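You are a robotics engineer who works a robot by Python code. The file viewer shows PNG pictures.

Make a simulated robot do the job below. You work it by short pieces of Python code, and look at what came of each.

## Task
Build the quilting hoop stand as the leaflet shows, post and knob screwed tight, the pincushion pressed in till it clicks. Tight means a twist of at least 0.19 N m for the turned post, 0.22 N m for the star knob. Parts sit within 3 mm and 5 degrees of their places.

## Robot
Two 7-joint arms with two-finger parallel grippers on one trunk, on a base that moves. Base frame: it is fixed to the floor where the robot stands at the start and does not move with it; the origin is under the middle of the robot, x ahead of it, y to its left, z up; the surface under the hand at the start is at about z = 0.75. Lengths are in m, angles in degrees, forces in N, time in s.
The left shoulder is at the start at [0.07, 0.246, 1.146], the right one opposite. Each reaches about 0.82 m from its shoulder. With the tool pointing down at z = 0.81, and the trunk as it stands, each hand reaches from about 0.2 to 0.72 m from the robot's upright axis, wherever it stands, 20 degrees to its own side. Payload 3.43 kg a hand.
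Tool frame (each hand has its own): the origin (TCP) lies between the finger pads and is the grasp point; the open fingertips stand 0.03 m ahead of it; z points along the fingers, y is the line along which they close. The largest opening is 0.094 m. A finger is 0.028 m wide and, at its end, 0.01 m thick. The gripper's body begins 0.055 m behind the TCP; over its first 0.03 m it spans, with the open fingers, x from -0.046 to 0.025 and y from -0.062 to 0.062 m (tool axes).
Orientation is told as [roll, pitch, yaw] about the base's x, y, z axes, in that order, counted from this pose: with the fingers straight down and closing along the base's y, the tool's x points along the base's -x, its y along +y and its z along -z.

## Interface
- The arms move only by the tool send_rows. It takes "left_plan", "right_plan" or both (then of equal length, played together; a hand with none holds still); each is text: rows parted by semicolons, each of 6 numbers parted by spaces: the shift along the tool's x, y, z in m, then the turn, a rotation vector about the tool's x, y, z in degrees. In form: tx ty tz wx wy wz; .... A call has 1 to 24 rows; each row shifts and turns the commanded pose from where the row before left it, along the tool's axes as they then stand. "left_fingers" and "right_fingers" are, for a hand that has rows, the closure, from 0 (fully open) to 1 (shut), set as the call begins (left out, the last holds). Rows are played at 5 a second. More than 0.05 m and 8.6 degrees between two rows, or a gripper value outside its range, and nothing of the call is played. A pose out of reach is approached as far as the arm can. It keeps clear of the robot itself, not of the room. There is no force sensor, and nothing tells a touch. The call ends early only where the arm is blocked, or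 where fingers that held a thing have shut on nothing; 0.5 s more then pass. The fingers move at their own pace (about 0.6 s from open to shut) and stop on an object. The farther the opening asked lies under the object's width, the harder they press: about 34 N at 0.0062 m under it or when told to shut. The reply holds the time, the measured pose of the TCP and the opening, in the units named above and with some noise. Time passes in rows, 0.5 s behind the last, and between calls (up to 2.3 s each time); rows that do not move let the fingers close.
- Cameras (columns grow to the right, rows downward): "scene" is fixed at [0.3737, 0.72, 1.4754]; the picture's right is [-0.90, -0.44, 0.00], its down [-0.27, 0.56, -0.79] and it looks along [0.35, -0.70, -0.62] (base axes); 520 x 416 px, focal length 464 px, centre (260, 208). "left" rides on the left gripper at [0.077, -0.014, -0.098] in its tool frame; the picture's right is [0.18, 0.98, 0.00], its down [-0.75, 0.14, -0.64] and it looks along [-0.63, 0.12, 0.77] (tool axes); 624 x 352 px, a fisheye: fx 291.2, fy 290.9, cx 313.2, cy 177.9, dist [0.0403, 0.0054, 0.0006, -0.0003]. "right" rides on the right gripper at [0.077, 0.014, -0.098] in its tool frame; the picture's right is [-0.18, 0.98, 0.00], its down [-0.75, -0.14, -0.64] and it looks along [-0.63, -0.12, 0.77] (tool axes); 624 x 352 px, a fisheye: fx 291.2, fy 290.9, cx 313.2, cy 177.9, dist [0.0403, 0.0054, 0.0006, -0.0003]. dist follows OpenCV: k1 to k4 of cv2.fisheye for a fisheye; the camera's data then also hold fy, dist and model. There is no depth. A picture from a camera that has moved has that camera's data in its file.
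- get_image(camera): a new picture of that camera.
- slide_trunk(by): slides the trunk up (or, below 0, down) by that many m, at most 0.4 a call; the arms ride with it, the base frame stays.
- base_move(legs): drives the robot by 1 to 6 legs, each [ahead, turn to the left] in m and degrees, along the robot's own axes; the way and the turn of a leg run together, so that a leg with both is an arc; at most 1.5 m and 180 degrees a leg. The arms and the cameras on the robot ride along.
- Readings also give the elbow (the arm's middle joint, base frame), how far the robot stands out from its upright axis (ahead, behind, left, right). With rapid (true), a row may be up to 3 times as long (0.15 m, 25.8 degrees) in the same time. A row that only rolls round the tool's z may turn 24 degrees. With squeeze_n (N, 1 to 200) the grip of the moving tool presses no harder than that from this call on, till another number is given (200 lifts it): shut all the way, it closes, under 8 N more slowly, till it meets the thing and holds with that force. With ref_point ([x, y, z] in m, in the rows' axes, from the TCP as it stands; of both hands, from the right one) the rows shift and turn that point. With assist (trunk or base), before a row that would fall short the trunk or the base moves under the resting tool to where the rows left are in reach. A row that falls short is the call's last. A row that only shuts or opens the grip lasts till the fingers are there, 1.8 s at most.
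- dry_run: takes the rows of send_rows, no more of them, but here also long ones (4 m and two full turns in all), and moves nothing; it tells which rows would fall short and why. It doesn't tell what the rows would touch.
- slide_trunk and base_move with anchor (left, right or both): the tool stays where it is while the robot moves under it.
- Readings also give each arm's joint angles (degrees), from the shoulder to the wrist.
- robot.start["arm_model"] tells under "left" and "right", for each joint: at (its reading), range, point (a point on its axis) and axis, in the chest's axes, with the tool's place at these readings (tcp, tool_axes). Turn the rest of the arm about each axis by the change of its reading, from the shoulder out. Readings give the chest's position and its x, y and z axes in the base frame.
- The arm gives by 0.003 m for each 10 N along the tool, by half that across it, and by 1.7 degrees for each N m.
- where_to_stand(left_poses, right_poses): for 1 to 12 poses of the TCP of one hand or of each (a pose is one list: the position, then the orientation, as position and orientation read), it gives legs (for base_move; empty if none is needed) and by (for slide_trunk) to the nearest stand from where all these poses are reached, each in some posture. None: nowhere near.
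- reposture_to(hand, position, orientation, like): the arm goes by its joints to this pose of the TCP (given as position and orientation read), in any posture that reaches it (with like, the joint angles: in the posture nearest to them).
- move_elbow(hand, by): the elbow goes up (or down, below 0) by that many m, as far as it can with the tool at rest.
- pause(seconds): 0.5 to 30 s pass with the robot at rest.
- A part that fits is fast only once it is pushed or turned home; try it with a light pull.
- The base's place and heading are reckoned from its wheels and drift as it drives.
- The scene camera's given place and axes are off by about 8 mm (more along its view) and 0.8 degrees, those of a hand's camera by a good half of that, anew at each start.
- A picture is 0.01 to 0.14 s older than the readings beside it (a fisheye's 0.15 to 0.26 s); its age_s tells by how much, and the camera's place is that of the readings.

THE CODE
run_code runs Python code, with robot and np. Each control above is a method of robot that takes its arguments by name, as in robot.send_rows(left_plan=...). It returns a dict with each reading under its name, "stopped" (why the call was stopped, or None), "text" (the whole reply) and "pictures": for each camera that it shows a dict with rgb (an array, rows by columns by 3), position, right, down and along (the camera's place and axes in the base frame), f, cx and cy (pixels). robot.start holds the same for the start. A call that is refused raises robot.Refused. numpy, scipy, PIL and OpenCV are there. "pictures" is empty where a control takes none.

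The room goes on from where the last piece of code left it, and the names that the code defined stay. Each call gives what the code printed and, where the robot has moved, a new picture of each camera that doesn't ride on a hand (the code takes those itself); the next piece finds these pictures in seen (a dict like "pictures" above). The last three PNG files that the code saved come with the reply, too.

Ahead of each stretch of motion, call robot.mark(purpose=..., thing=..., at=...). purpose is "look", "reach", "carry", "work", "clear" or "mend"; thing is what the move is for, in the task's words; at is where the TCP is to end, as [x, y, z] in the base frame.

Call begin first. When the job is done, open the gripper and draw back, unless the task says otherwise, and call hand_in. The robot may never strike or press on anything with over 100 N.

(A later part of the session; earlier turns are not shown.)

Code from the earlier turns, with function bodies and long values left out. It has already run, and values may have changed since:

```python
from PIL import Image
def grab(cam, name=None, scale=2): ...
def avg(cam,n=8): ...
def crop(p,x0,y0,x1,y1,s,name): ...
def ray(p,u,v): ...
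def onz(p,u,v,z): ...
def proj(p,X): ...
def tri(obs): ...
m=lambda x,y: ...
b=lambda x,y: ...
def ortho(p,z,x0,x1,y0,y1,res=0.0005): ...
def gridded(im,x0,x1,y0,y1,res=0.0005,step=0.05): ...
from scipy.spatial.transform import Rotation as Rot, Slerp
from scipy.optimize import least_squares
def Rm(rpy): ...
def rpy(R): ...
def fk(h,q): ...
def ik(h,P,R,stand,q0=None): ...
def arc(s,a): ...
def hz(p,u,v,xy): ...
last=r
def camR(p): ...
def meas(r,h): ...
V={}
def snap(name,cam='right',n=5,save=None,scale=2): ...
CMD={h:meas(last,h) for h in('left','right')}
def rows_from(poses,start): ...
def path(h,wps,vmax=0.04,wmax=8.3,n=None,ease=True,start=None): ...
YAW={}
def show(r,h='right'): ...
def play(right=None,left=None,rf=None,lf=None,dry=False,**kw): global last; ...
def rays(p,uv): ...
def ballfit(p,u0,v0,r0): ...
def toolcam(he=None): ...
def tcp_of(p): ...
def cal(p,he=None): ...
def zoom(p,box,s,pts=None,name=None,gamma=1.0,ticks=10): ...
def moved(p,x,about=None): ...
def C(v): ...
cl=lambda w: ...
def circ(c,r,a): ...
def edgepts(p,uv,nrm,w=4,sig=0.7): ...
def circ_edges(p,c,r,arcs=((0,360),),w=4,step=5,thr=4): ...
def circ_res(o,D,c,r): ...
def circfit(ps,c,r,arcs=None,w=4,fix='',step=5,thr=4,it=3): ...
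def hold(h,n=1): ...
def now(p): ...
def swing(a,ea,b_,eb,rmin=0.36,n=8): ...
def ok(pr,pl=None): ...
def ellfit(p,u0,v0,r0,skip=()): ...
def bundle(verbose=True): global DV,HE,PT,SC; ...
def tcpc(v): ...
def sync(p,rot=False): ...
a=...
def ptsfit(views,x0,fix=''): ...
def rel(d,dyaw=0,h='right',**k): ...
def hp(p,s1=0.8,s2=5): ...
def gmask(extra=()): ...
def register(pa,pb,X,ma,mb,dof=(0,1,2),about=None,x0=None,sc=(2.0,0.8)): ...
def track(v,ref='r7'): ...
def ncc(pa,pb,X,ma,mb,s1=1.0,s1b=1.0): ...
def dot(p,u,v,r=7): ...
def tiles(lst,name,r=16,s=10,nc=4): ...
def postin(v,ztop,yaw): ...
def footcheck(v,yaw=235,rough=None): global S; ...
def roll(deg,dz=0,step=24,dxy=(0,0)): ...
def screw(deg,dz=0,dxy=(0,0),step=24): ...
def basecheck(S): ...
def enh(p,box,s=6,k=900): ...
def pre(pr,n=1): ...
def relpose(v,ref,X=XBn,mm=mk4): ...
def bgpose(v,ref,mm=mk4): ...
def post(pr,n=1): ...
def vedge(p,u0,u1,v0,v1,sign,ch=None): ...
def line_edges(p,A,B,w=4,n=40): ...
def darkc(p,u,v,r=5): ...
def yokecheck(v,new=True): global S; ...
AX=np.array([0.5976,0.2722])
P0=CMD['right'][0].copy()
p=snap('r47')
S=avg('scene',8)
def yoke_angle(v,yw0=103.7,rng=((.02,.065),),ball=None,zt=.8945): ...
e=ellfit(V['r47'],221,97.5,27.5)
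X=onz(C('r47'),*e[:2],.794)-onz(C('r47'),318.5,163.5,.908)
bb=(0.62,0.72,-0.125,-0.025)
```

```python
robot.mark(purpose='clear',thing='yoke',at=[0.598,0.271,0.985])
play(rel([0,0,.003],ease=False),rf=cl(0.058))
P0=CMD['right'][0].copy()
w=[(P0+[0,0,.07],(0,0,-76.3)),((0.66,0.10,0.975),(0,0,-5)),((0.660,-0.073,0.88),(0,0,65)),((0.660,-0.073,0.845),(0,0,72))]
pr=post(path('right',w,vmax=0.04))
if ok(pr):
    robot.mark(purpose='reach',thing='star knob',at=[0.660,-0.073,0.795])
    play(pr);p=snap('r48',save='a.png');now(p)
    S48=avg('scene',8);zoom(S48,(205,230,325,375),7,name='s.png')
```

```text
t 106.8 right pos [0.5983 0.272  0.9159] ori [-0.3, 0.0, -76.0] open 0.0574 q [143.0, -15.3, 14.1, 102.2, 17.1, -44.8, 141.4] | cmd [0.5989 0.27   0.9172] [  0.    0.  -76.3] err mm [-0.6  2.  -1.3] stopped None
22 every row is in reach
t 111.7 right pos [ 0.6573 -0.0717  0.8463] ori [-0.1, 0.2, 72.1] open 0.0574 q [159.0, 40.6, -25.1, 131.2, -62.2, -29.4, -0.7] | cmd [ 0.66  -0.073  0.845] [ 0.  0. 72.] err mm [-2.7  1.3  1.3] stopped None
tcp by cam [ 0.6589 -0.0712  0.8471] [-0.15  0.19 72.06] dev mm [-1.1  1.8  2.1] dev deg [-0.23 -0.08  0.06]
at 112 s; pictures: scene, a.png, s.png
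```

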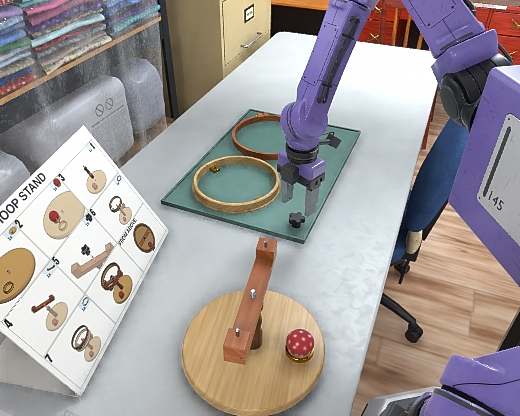

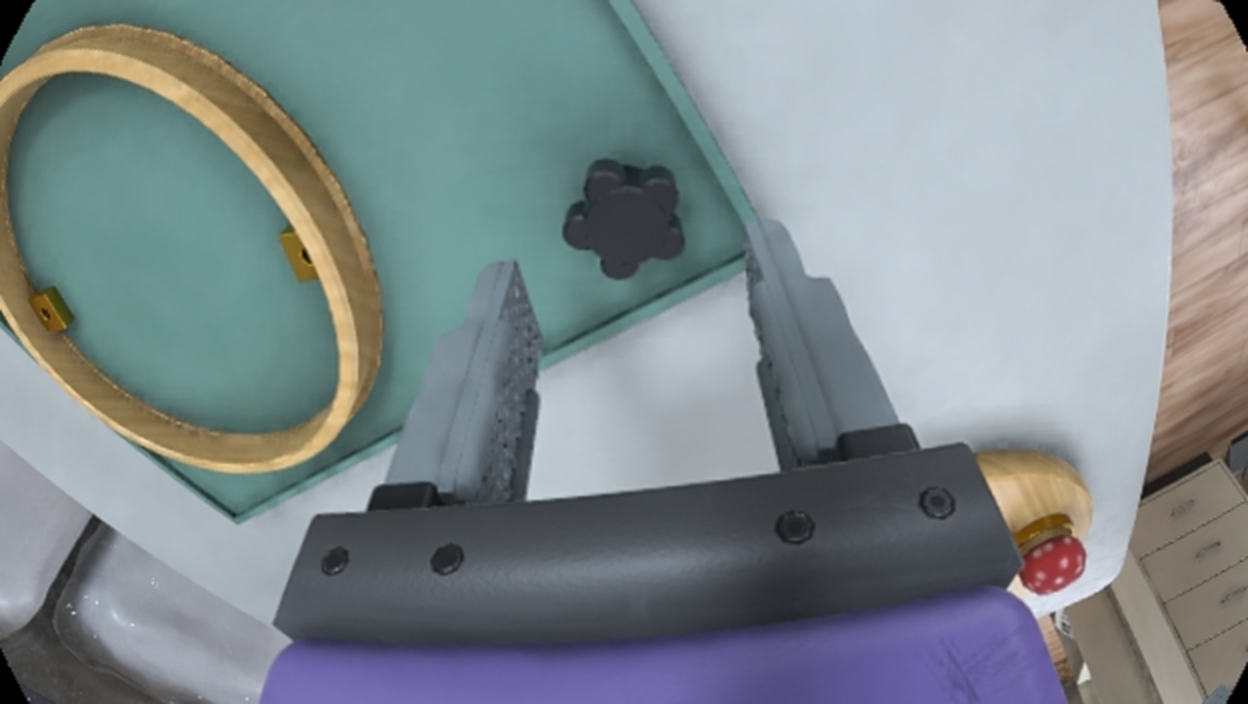

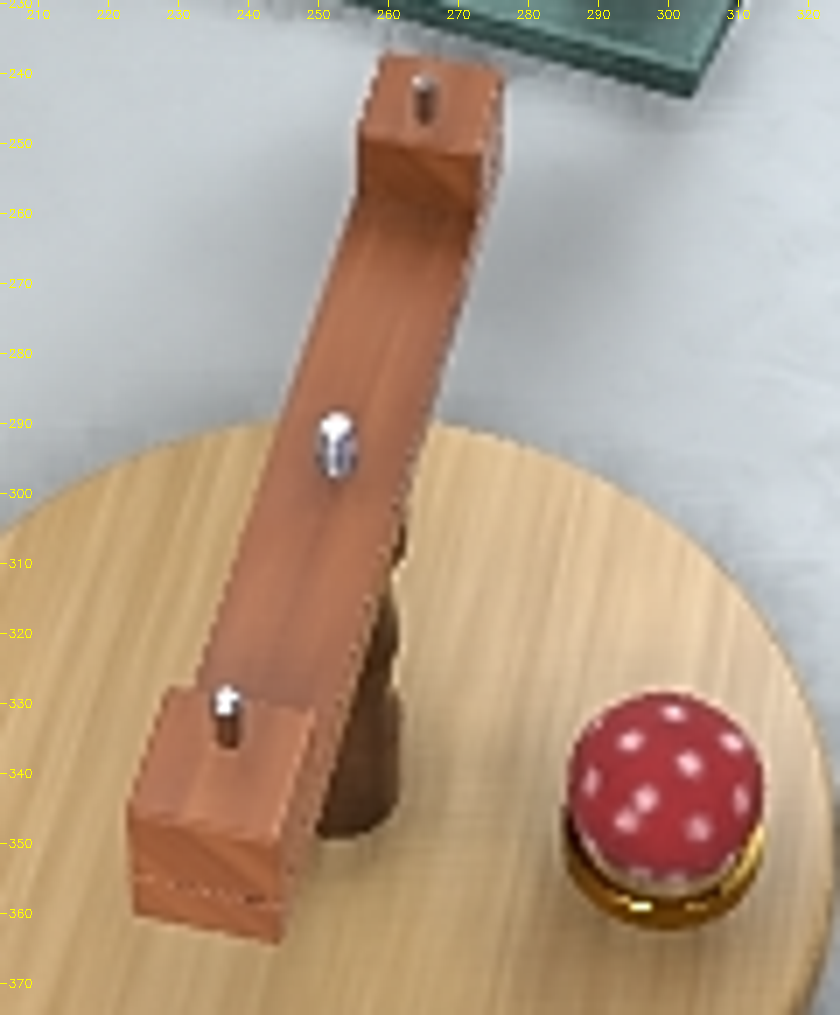

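```python
def starfit(p,c,ph,camaz,Rc=.0135,rl=.006,free=(0,1,3,4,5),w=3,ok_=None):
    x=np.r_[c,ph,Rc,rl]
    for it in range(3):
        E=[]
        for k in range(5):
            an=x[3]+72*k;ce=x[:3]+x[4]*np.array([np.cos(np.radians(an)),np.sin(np.radians(an)),0])
            arcs=[(t,t+1) for t in np.arange(an-80,an+81,10) if np.cos(np.radians(t-camaz))<0.05]
            e=circ_edges(p,ce,x[5],arcs,w if it==0 else 2) if arcs else np.zeros((0,2))
            if ok_ is not None and len(e): e=e[[ok_(*q) for q in e]]
            E.append(e)
        Ds=[rays(p,e) for e in E]
        def f(y):
            z=x.copy();z[list(free)]=y
            return np.concatenate([circ_res(np.array(p['position']),D,z[:3]+z[4]*np.array([np.cos(np.radians(z[3]+72*k)),np.sin(np.radians(z[3]+72*k)),0]),z[5]) for k,D in enumerate(Ds) if len(D)])
        s=least_squares(f,x[list(free)],x_scale=np.array([.001,.001,.001,4,.001,.001])[list(free)],loss='cauchy',f_scale=.4);x[list(free)]=s.x
    print('star',x,np.median(np.abs(s.fun)).round(2),len(s.fun));return x,np.concatenate(E)
print(tri([(C('r48'),312,113.5),(SC,*proj(SC,[.660,-.073,.782]))]))
xs,E=starfit(C('r48'),onz(C('r48'),312,112.5,.780),54,252)
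zoom(V['r48'],(270,70,355,150),10,E,'a.png',gamma=.6);P,R=tcpc('r48');print(xs[:3]-P)
pts=np.concatenate([circ(xs[:3]+xs[4]*np.array([np.cos(t),np.sin(t),0]),xs[5],a[::3]) for t in np.radians(xs[3]+72*np.arange(5))]+[circ([*xs[:2],.757],.01,a[::2])])
zoom(S48,(282,205,312,235),26,proj(SC,pts),'s.png',gamma=.6)
```

```text
(array([ 0.6611, -0.0727,  0.7825]), [0.0012, 0.0012])
star [ 0.6623 -0.0719  0.78   53.1522  0.0141  0.0065] 0.09 44
[ 0.0035 -0.0006 -0.0671]
at 112 s; pictures: a.png, s.png
```

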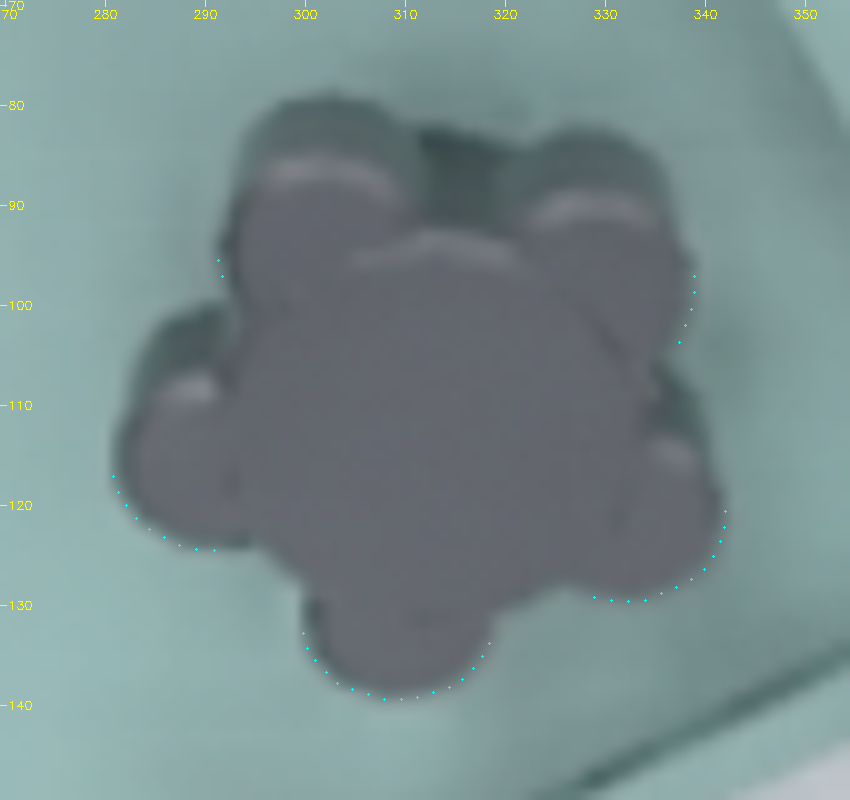

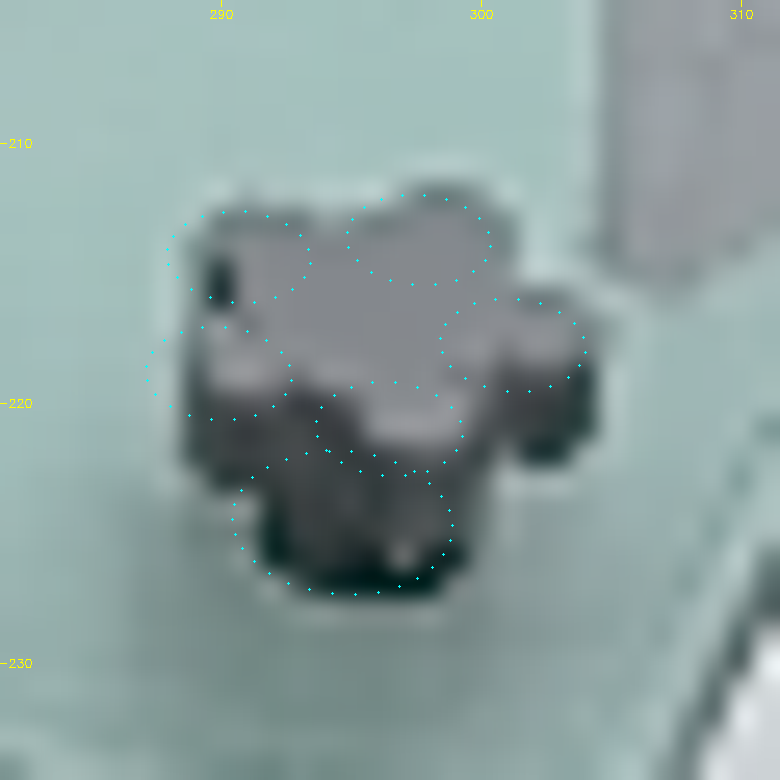

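```python
sync(V['r48'])
robot.mark(purpose='reach',thing='star knob',at=[0.6625,-0.073,0.798])
play(post(rel([.004,-.0015,-.049],-1,vmax=.02)),rf=cl(0.052))
p=snap('r49');now(p);P,R=tcpc('r49')
xs,E=starfit(C('r49'),[.662,-.0725,.781],53,251,.014,.0065,free=(0,1,2,3),w=5,ok_=lambda u,v:285<u<360);print(R.T@(xs[:3]-P))
zoom(p,(240,85,400,215),6,E,'a.png',gamma=.6)
```

```text
t 112.8 right pos [ 0.6633 -0.0721  0.797 ] ori [0.0, 0.3, 71.5] open 0.0516 q [145.0, 41.3, -20.3, 125.9, -71.2, -21.6, 5.4] | cmd [ 0.6624 -0.0729  0.7978] [ 0.  0. 71.] err mm [ 0.9  0.8 -0.8] stopped None
tcp by cam [ 0.6629 -0.072   0.798 ] [ 0.09  0.31 71.33] dev mm [0.5 0.9 0.1] dev deg [-0.27  0.18  0.32]
star [ 0.6613 -0.0715  0.7784 52.9771  0.014   0.0065] 0.18 39
[-0.0001  0.0016  0.0195]
at 113 s; pictures: scene, a.png
```

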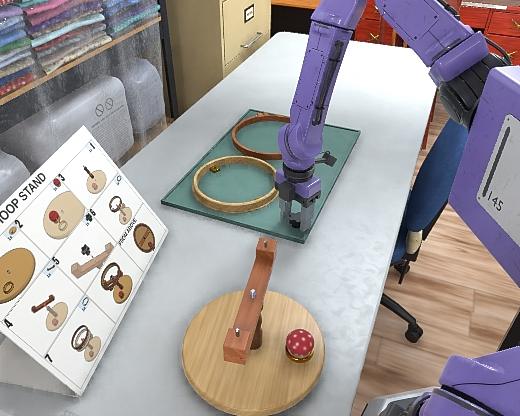

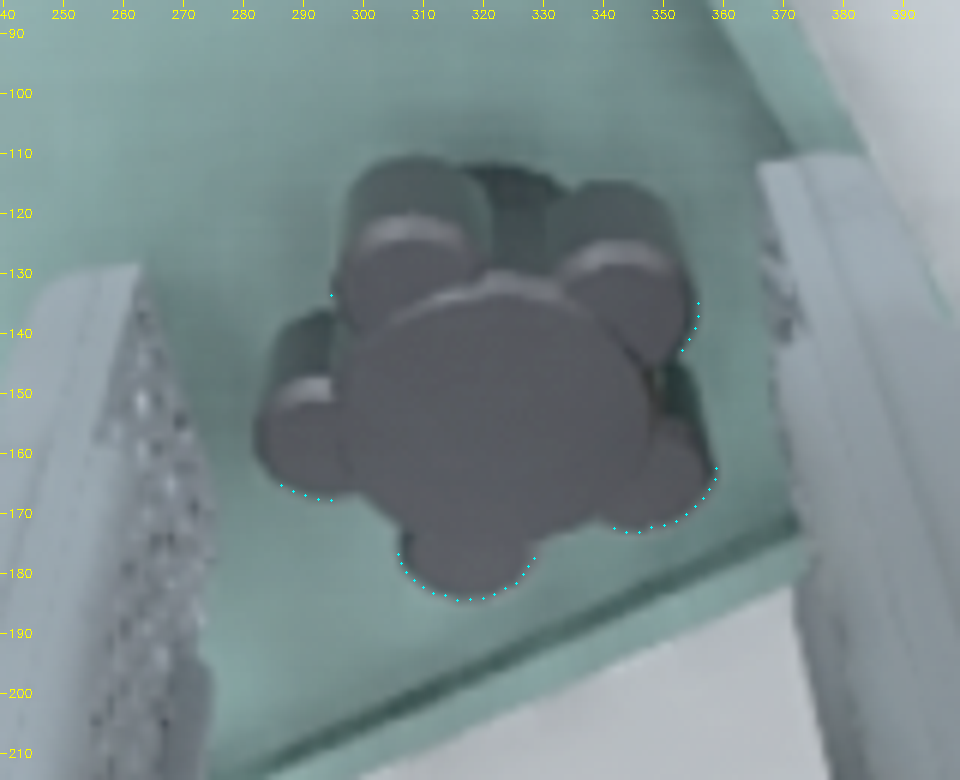

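```python
play(hold('right'),rf=1.0,squeeze_n=14)
p=snap('r50');now(p);P,R=tcpc('r50');sync(p)
xs,E=starfit(C('r50'),P+R@[0,.001,.019],53,251,.014,.0065,free=(0,1,2,3),w=4,ok_=lambda u,v:285<u<350);print(R.T@(xs[:3]-P))
P0=CMD['right'][0].copy()
w=[(P0+[0,0,.05],(0,0,76)),((0.675,0.03,0.975),(0,0,150)),((0.64,0.17,1.005),(0,0,200)),((0.597,0.2725,0.995),(0,0,236))]
pr=post(path('right',w,vmax=0.04))
if last['right_opening']>.03 and ok(pr):
    robot.mark(purpose='carry',thing='star knob',at=[0.5976,0.272,0.94])
    play(pr);p=snap('r51',save='a.png');now(p)
    S=avg('scene',8);zoom(S,(205,230,305,345),9,name='s.png',gamma=.7)
```

```text
t 114.1 right pos [ 0.6637 -0.0724  0.7973] ori [0.0, 0.2, 70.9] open 0.0376 q [145.1, 41.3, -20.4, 125.9, -70.9, -21.6, 5.5] | cmd [ 0.6624 -0.0729  0.7978] [ 0.  0. 71.] err mm [ 1.3  0.5 -0.5] stopped None
tcp by cam [ 0.6636 -0.073   0.7974] [-0.05  0.33 71.04] dev mm [ 1.2 -0.1 -0.5] dev deg [-0.33  0.06  0.04]
star [ 0.6632 -0.072   0.7796 52.9972  0.014   0.0065] 0.12 27
[-0.0009  0.0007  0.0177]
23 every row is in reach
t 119.0 right pos [0.5956 0.2719 0.9925] ori [0.2, -0.1, -123.9] open 0.0376 q [130.8, 23.0, 48.7, 102.4, -33.2, -76.5, -119.9] | cmd [0.597  0.2725 0.995 ] [   0.    0. -124.] err mm [-1.4 -0.6 -2.5] stopped None
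tcp by cam [0.5958 0.2706 0.9927] [   0.16   -0.1  -123.8 ] dev mm [-1.2 -1.9 -2.3] dev deg [-0.17 -0.08  0.2 ]
at 119 s; pictures: scene, a.png, s.png
```

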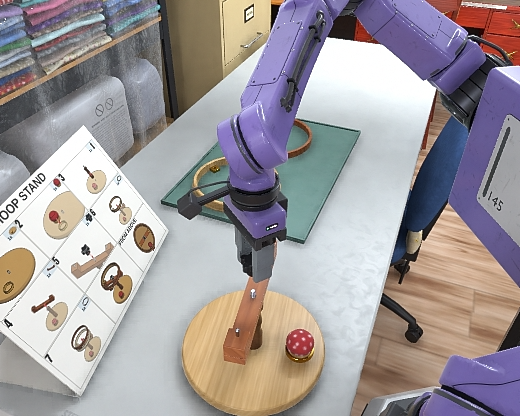

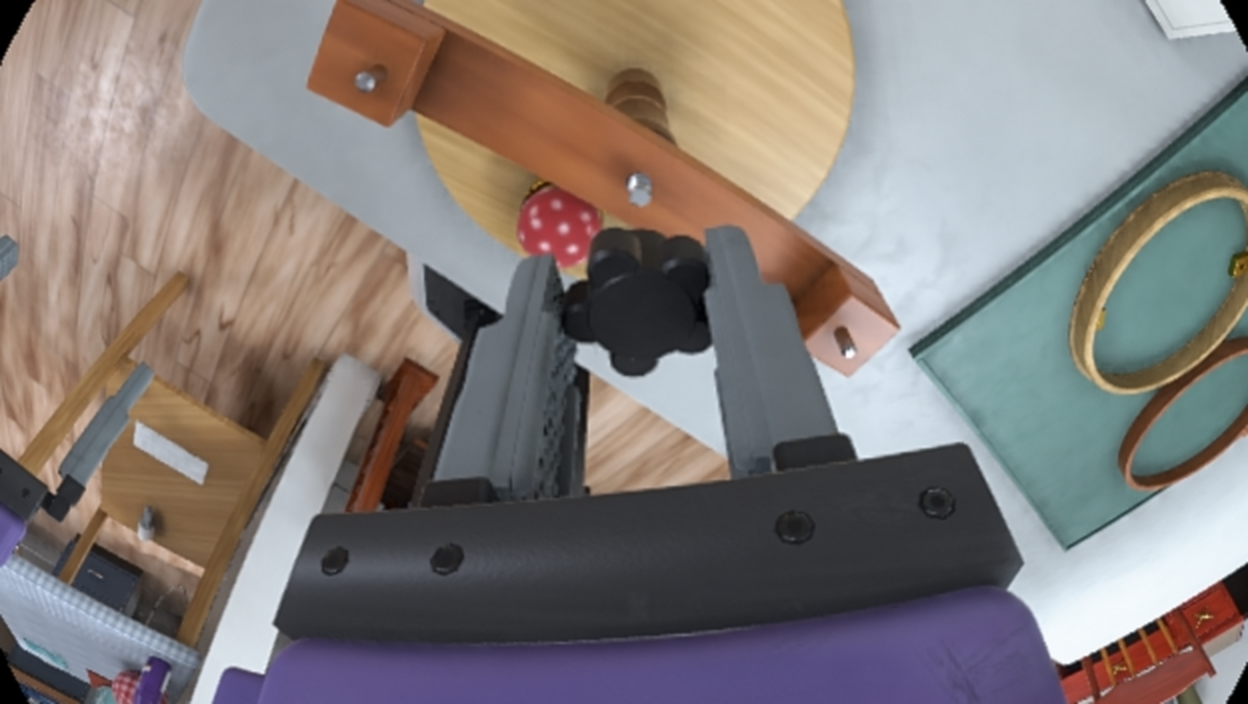

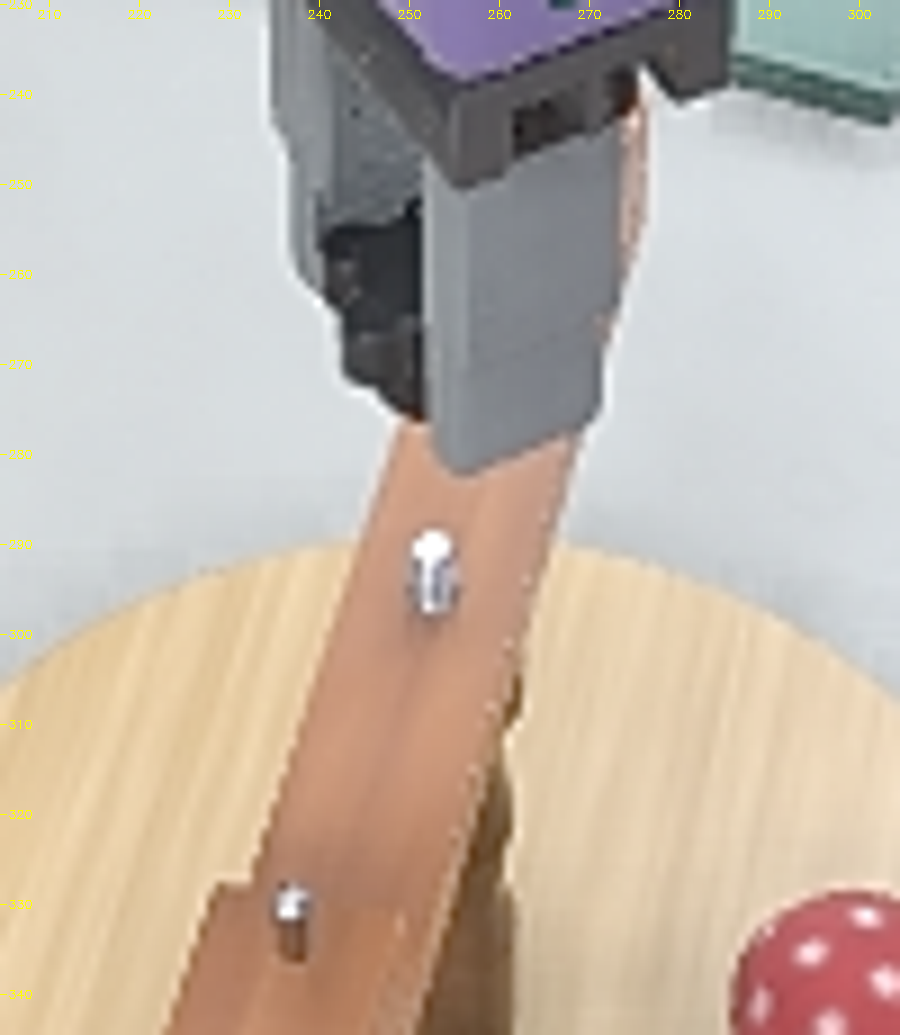

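```python
P,R=tcpc('r51')
xs,E=starfit(C('r51'),P+R@[0,.001,.018],53+165,56,.014,.0065,free=(0,1,2,3),w=4,ok_=lambda u,v:290<u<352 and v>160);print(R.T@(xs[:3]-P))
xs,E=starfit(C('r51'),P+R@[0,.001,.0178],53+165,56,.014,.0065,free=(0,1,3),w=4,ok_=lambda u,v:290<u<352 and v>160);print(R.T@(xs[:3]-P))
tiles([('r51',319.5,96.5),('r51',182,39.5),('r51',424.5,175.5),(S,252.6,290.2),(S48,236.8,329.8),(S48,265.2,242),('r47',318.5,163.5)],'a.png',s=12)
pts=np.concatenate([circ(xs[:3]+[0,0,dz]+xs[4]*np.array([np.cos(t),np.sin(t),0]),xs[5],a[::3]) for t in np.radians(xs[3]+72*np.arange(5)) for dz in (0,-.010)]+[circ([*xs[:2],P[2]-.0405],.010,a[::2])])
Image.fromarray(np.hstack([zoom(S,(232,246,272,286),18,proj(SC,pts),gamma=.5),zoom(V['r51'],(275,105,365,195),8,proj(C('r51'),pts),gamma=.5)])).save('s.png')
```

```text
star [  0.5968   0.2702   0.9764 218.0653   0.014    0.0065] 0.08 24
[0.0002 0.0011 0.0163]
star [  0.5959   0.2692   0.9749 218.0269   0.014    0.0065] 0.1 24
[-0.0011  0.0009  0.0178]
at 119 s; pictures: a.png, s.png
```

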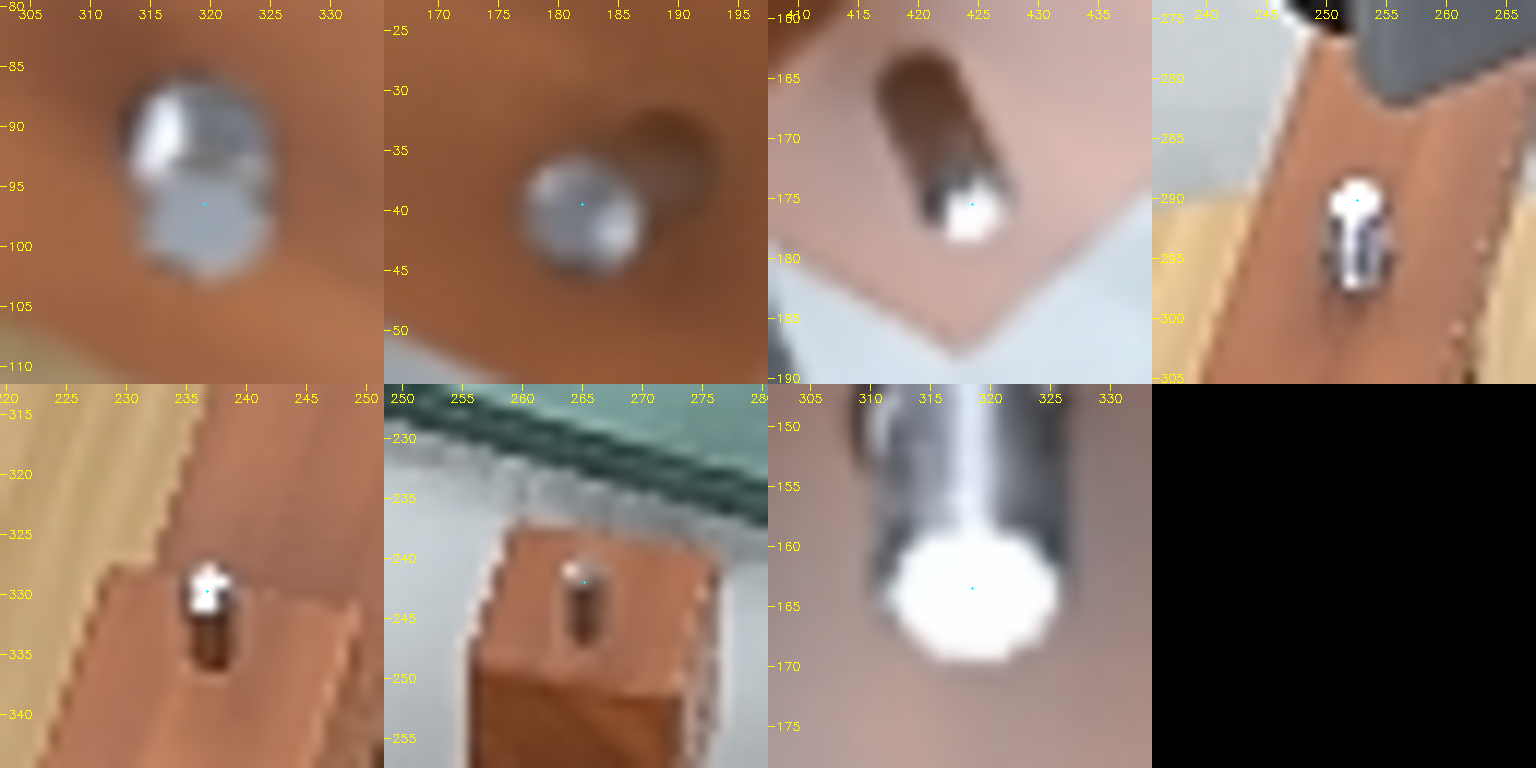

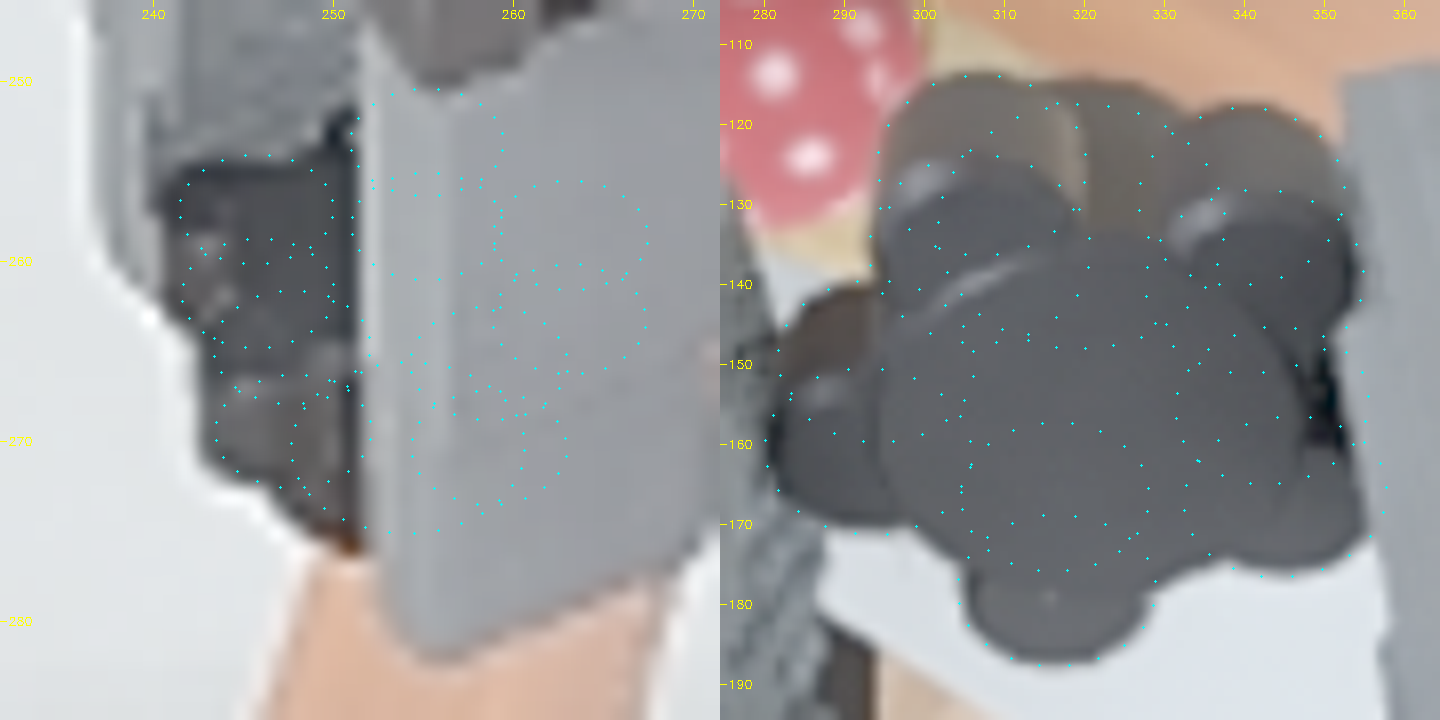

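```python
st,e=tri([(C('r51'),319.7,98.0),(SC,252.4,290.2)]);print(st,e)
pL,e=tri([(C('r51'),182,40.5),(SC,236.8,329.7)]);print(pL,e)
pR,e=tri([(C('r51'),424,174.8),(SC,265.1,241.9)]);print(pR,e,(pL+pR)/2,np.linalg.norm(pL-pR),np.degrees(np.arctan2(*(pL-pR)[1::-1])))
print(tri([(C('r47'),318.7,164),(C('r51'),319.7,98.0),(SC,252.4,290.2)]))
KN=np.array([0.0001,.0011,.0165]);print('knob',P+R@KN,'stud-knob',st-(P+R@KN))
```

```text
[0.598  0.2702 0.9073] [0.0009, 0.0009]
[0.5756 0.3616 0.9282] [0.0011, 0.0011]
[0.6196 0.1804 0.9298] [0.0012, 0.0012] [0.5976 0.271  0.929 ] 0.18645366203327793 103.65307574383418
(array([0.5981, 0.2703, 0.9071]), [0.0004, 0.0011, 0.0007])
knob [0.5968 0.27   0.9762] stud-knob [ 0.0012  0.0002 -0.0689]
at 119 s; pictures: none, as the robot has not moved
```

```python
KN=np.array([-.0008,.0009,.0175]);ST51=onz(C('r51'),319.7,98,.9075);print(ST51)
dY=np.array([np.cos(np.radians(103.65)),np.sin(np.radians(103.65)),0]);nY=np.array([-dY[1],dY[0],0])
PL51=onz(C('r51'),182,40.5,.929);PR51=onz(C('r51'),424,174.8,.929);print(PL51,PR51,np.linalg.norm(PL51-PR51))
gg=np.mgrid[-.125:.125:.0006,-.019:.019:.0006].reshape(2,-1).T
XY_=np.r_[ST51[:2],0]+gg[:,:1]*dY+gg[:,1:]*nY;XY_[:,2]=np.where(np.abs(gg[:,0])>.082,.9185,.8945);XY_=XY_[(np.abs(gg[:,0])>.086)|(np.abs(gg[:,0])<.06)]
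sync(V['r51'])
robot.mark(purpose='carry',thing='star knob',at=[0.5976,0.271,0.94])
play(post(rel([*(ST51-(P+R@KN))[:2],-.041],vmax=.015)))
p=snap('r52');now(p);S=avg('scene',8);P,R=tcpc('r52')
tiles([('r52',*proj(C('r52'),PL51)),('r52',*proj(C('r52'),PR51)),(S,252,285)],'b.png',s=14,nc=3);print(proj(C('r52'),[PL51,PR51]))
zoom(p,(60,0,560,260),3,name='a.png',ticks=20)
```

```text
[0.5976 0.2695 0.9075]
[0.5751 0.3608 0.929 ] [0.6192 0.1781 0.929 ] 0.1879248612113541
t 120.3 right pos [0.5976 0.2727 0.9541] ori [0.2, -0.1, -123.9] open 0.0376 q [126.9, 21.8, 46.7, 102.5, -38.3, -71.0, -120.3] | cmd [0.5972 0.2711 0.9516] [   0.    0. -124.] err mm [0.4 1.6 2.5] stopped None
tcp by cam [0.5968 0.273  0.9524] [   0.18   -0.15 -123.9 ] dev mm [-0.4  1.9  0.7] dev deg [-0.22 -0.07  0.1 ]
[[152.4264  67.7331]
 [441.1351 215.943 ]]
at 120 s; pictures: scene, b.png, a.png
```

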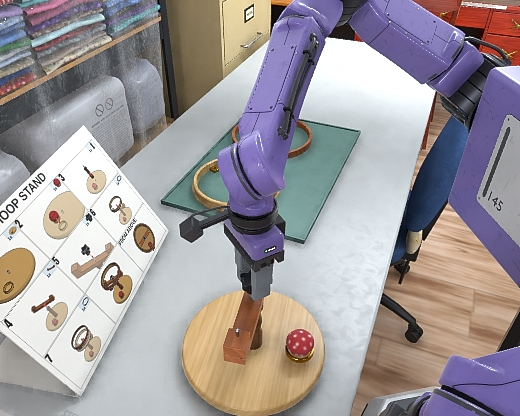

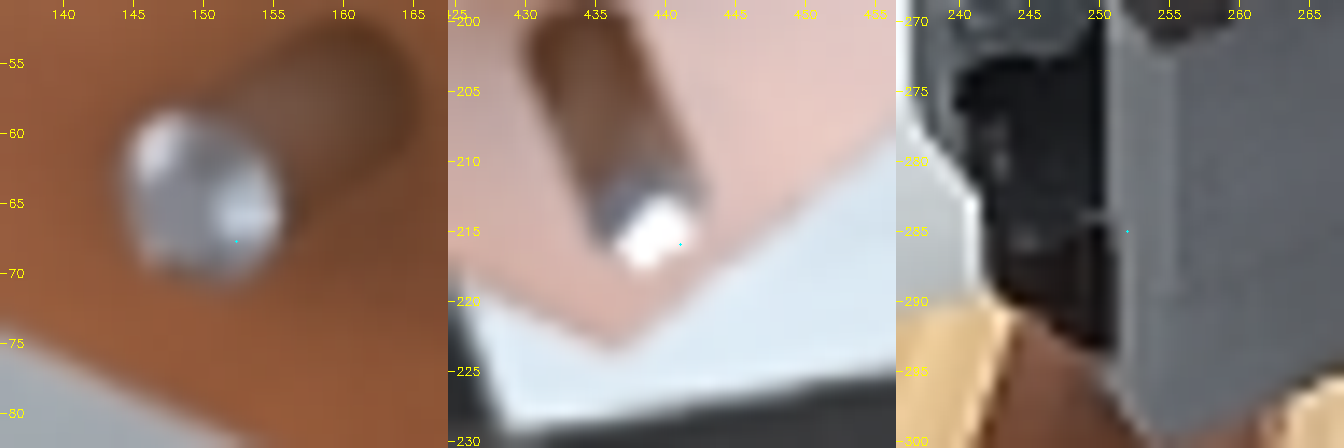

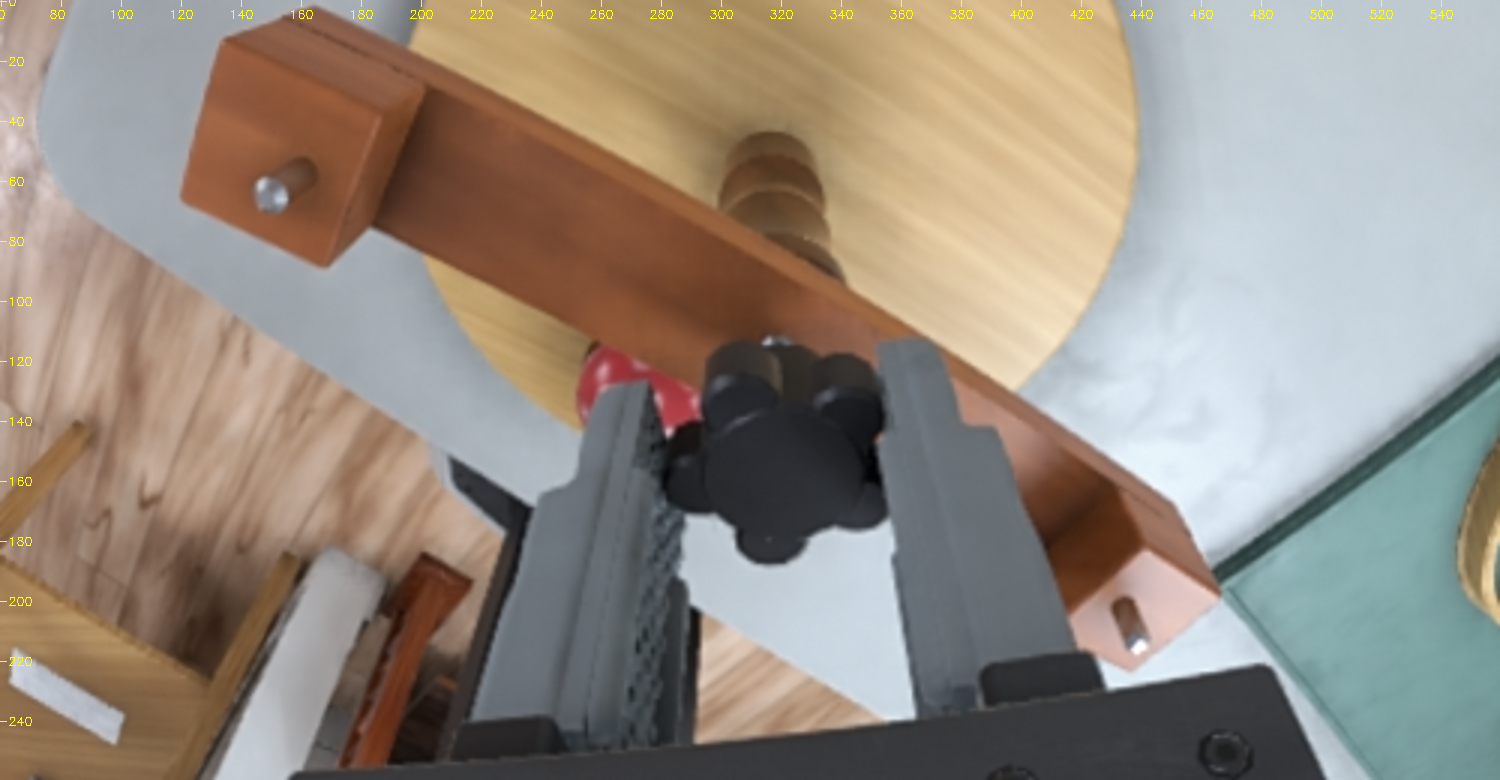

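```python
def bypins(v,uL,uR):
    c=C(v);P,R=tcpc(v)
    s=least_squares(lambda x:np.r_[(proj(moved(c,np.r_[x[:3],0,0,x[3]],P),[PL51,PR51])-np.array([uL,uR])).ravel(),x[3]/.01],np.zeros(4),x_scale=.001)
    print('pose corr',s.x,s.fun.round(2),'stud-knob',ST51-(P+s.x[:3]+R@KN));return ST51-(P+s.x[:3]+R@KN)
off=bypins('r52',(149.7,64.7),(438.8,214.2))
```

```text
pose corr [ 0.0003 -0.002   0.0008  0.0023] [-0.03  0.06  0.05 -0.08  0.23] stud-knob [ 0.0001 -0.0003 -0.0281]
at 120 s; pictures: none, as the robot has not moved
```

```python
robot.mark(purpose='carry',thing='star knob',at=[0.5976,0.271,0.94])
play(post(rel([.0001,-.0003,-.010],vmax=.0035,ease=False)))
def pinlook(v):
    global S
    p=snap(v);now(p);S=avg('scene',8);basecheck(S)
    uv=proj(C(v),[PL51,PR51]);print(uv)
    tiles([(v,*q) for q in uv if 17<q[0]<600 and 17<q[1]<330]+[(S,252,289)],'b.png',s=14,nc=3)
    zoom(p,(60,0,560,260),2,name='a.png',ticks=20)
pinlook('r53')
```

```text
t 121.2 right pos [0.5958 0.2719 0.9423] ori [0.1, -0.1, -123.9] open 0.0376 q [125.9, 21.6, 46.1, 102.7, -39.7, -69.5, -120.5] | cmd [0.5973 0.2708 0.9416] [   0.    0. -124.] err mm [-1.5  1.1  0.7] stopped None
tcp by cam [0.5965 0.2713 0.9421] [   0.12   -0.15 -123.86] dev mm [-0.8  0.5  0.4] dev deg [-0.19 -0.01  0.14]
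cushion dots [302.91 338.52 296.64 343.73 294.6  335.39]
[[139.5374  72.9726]
 [445.1474 226.4287]]
at 121 s; pictures: scene, b.png, a.png
```

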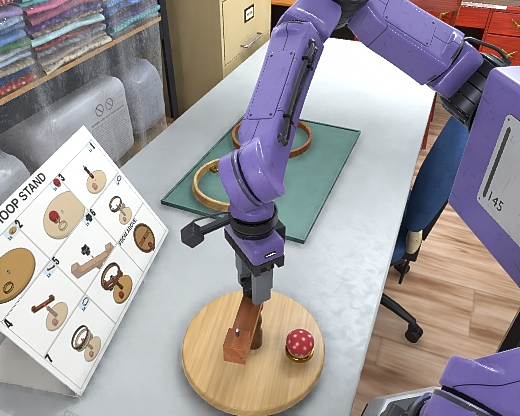

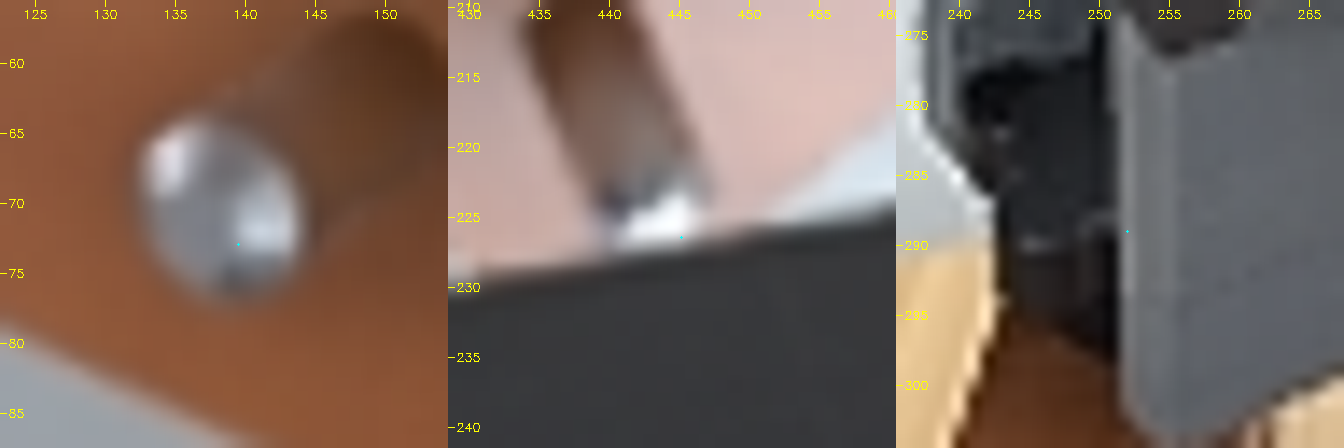

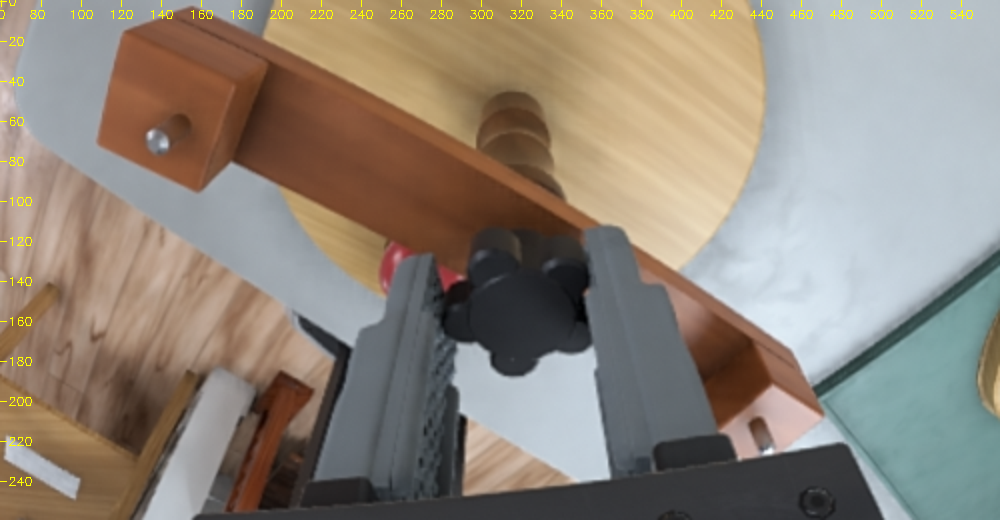

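```python
bypins('r53',(138.2,70.3),(443.3,224.5))
robot.mark(purpose='work',thing='star knob',at=[0.5976,0.271,0.938])
play(post(rel([.0005,0,-.0045],vmax=.0025,ease=False)))
pinlook('r54')
```

```text
pose corr [ 0.0002 -0.0014  0.0011  0.0013] [-0.02  0.03  0.03 -0.05  0.13] stud-knob [ 0.0005  0.0008 -0.0182]
t 121.9 right pos [0.5957 0.2718 0.9422] ori [0.1, 0.0, -123.9] open 0.0376 q [125.7, 21.6, 46.1, 102.5, -39.8, -69.4, -120.6] | cmd [0.5978 0.2708 0.9371] [   0.    0. -124.] err mm [-2.1  1.   5.1] stopped None
tcp by cam [0.5964 0.2714 0.942 ] [   0.13   -0.06 -123.88] dev mm [-1.4  0.6  4.9] dev deg [-0.12 -0.08  0.12]
cushion dots [302.91 338.52 296.63 343.73 294.61 335.39]
[[139.775   72.9001]
 [445.3984 226.5257]]
at 122 s; pictures: scene, b.png, a.png
```

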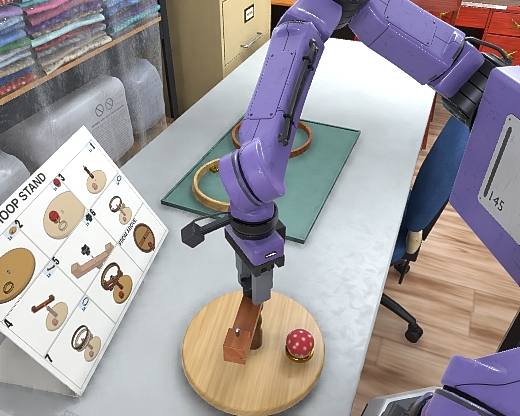

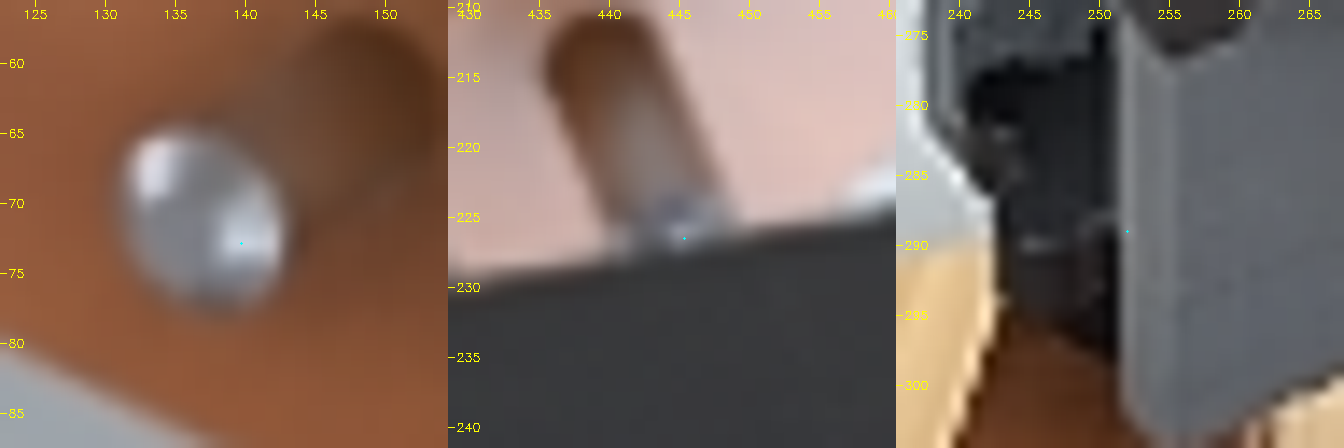

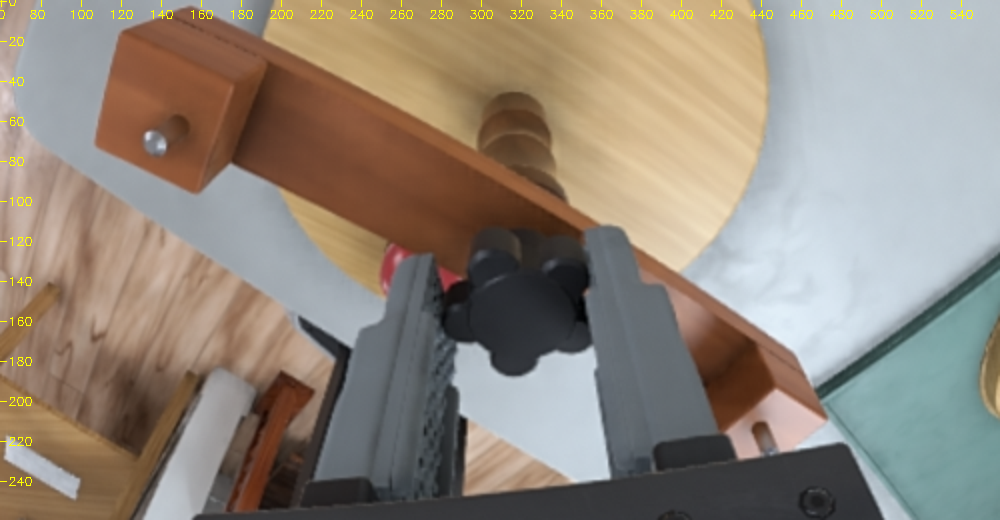

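```python
REF=np.array([-0.0004,0.00135,0.])
def kscrew(deg,dz=0,dxy=(0,0),npre=0,npost=0,step=24,**kw):
    global last
    P,R=CMD['right'];sg=np.sign(deg);rem=abs(deg)-16;n=int(np.ceil(rem/(step-.05)));d=R.T@np.r_[dxy,dz]
    rows=[[0]*6]*npre+[[*d,0,0,8*sg]]+[[0,0,0,0,0,sg*rem/n]]*n+[[0,0,0,0,0,8*sg]]+[[0]*6]*npost
    r=robot.send_rows(right_plan='; '.join(' '.join('%.5f'%x for x in o) for o in rows),ref_point=REF.tolist(),**kw);last=r
    R2=R@Rot.from_euler('z',deg,degrees=True).as_matrix();CMD['right']=(P+np.r_[dxy,dz]+R@REF-R2@REF,R2);YAW['right']-=deg;show(r)
    if r['stopped']:print(r['text'])
def knoblook(v):
    global S
    p=snap(v);now(p);S=avg('scene',8);basecheck(S);print('yoke pin',dot(S,236.8,329.7,3))
    zoom(p,(60,0,560,260),2,name='a.png',ticks=20,gamma=.7)
robot.mark(purpose='work',thing='star knob',at=[0.5976,0.271,0.938])
kscrew(316,dz=.002,dxy=(-.0005,0),npost=1)
knoblook('r55')
```

```text
t 125.4 right pos [0.5974 0.2709 0.9409] ori [0.1, -0.2, -79.9] open 0.0376 q [147.0, -15.4, 14.6, 102.9, 19.1, -48.3, 146.0] | cmd [0.5968 0.2699 0.9391] [  0.   0. -80.] err mm [0.6 1.  1.8] stopped None
tcp by cam [0.5979 0.2707 0.9395] [  0.15  -0.13 -79.92] dev mm [1.1 0.8 0.4] dev deg [-0.11 -0.18  0.08]
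cushion dots [302.91 338.51 296.64 343.73 294.61 335.38]
yoke pin [236.8671 330.2779]
at 125 s; pictures: scene, a.png
```

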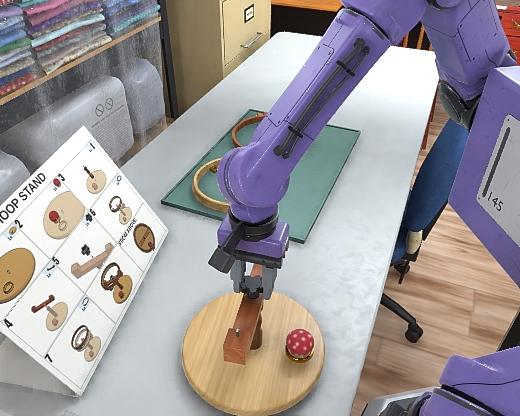

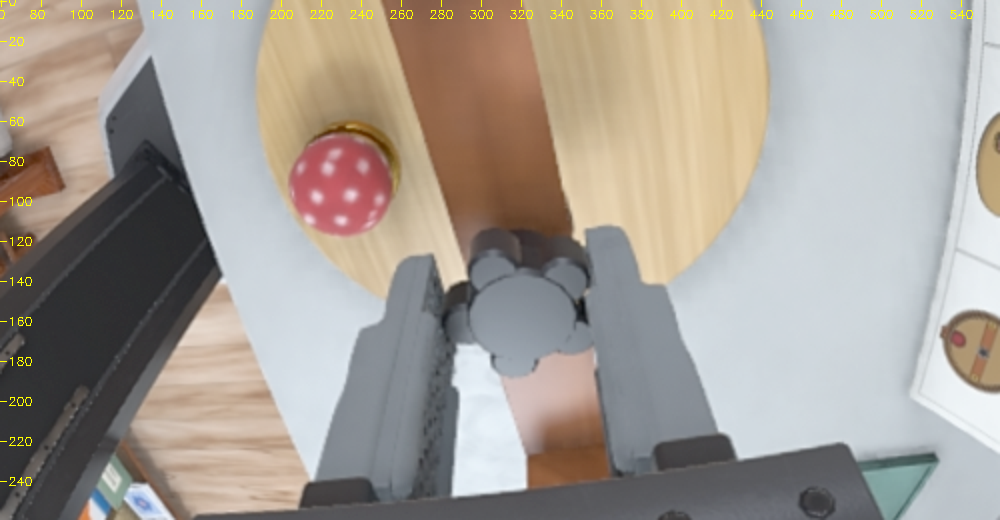

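```python
S55=S
if ok(screw(-360)):
    robot.mark(purpose='work',thing='star knob',at=[0.5976,0.271,0.938])
    kscrew(-360,dz=.001,npre=1,right_fingers=cl(0.056))
    p=snap('r56');now(p);zoom(p,(60,0,560,260),2,name='b.png',ticks=20,gamma=.7);P,R=tcpc('r56')
    xs,E=starfit(C('r56'),P+R@[0,.001,.0178],YAW['right']-18,YAW['right']+180,.014,.0065,free=(0,1,2,3),w=5,ok_=lambda u,v:v>150);print(R.T@(xs[:3]-P),xs[3]-YAW['right'])
    print(last['right_elbow']);ok(screw(360))
```

```text
17 every row is in reach
t 129.8 right pos [0.5974 0.2711 0.9412] ori [-0.1, -0.4, -79.8] open 0.0561 q [101.7, 34.0, 74.4, 102.7, -53.5, -95.3, -147.3] | cmd [0.5968 0.2699 0.9401] [  0.   0. -80.] err mm [0.6 1.2 1.1] stopped None
tcp by cam [0.5974 0.271  0.94  ] [ -0.16  -0.28 -79.77] dev mm [ 0.6  1.2 -0.1] dev deg [-0.3   0.11  0.23]
star [  0.5983   0.2709   0.923  262.5411   0.014    0.0065] 0.11 34
[-0.0002  0.0009  0.017 ] -17.458920897321946
[0.6505, -0.0564, 1.1914]
17 every row is in reach
at 130 s; pictures: scene, b.png
```

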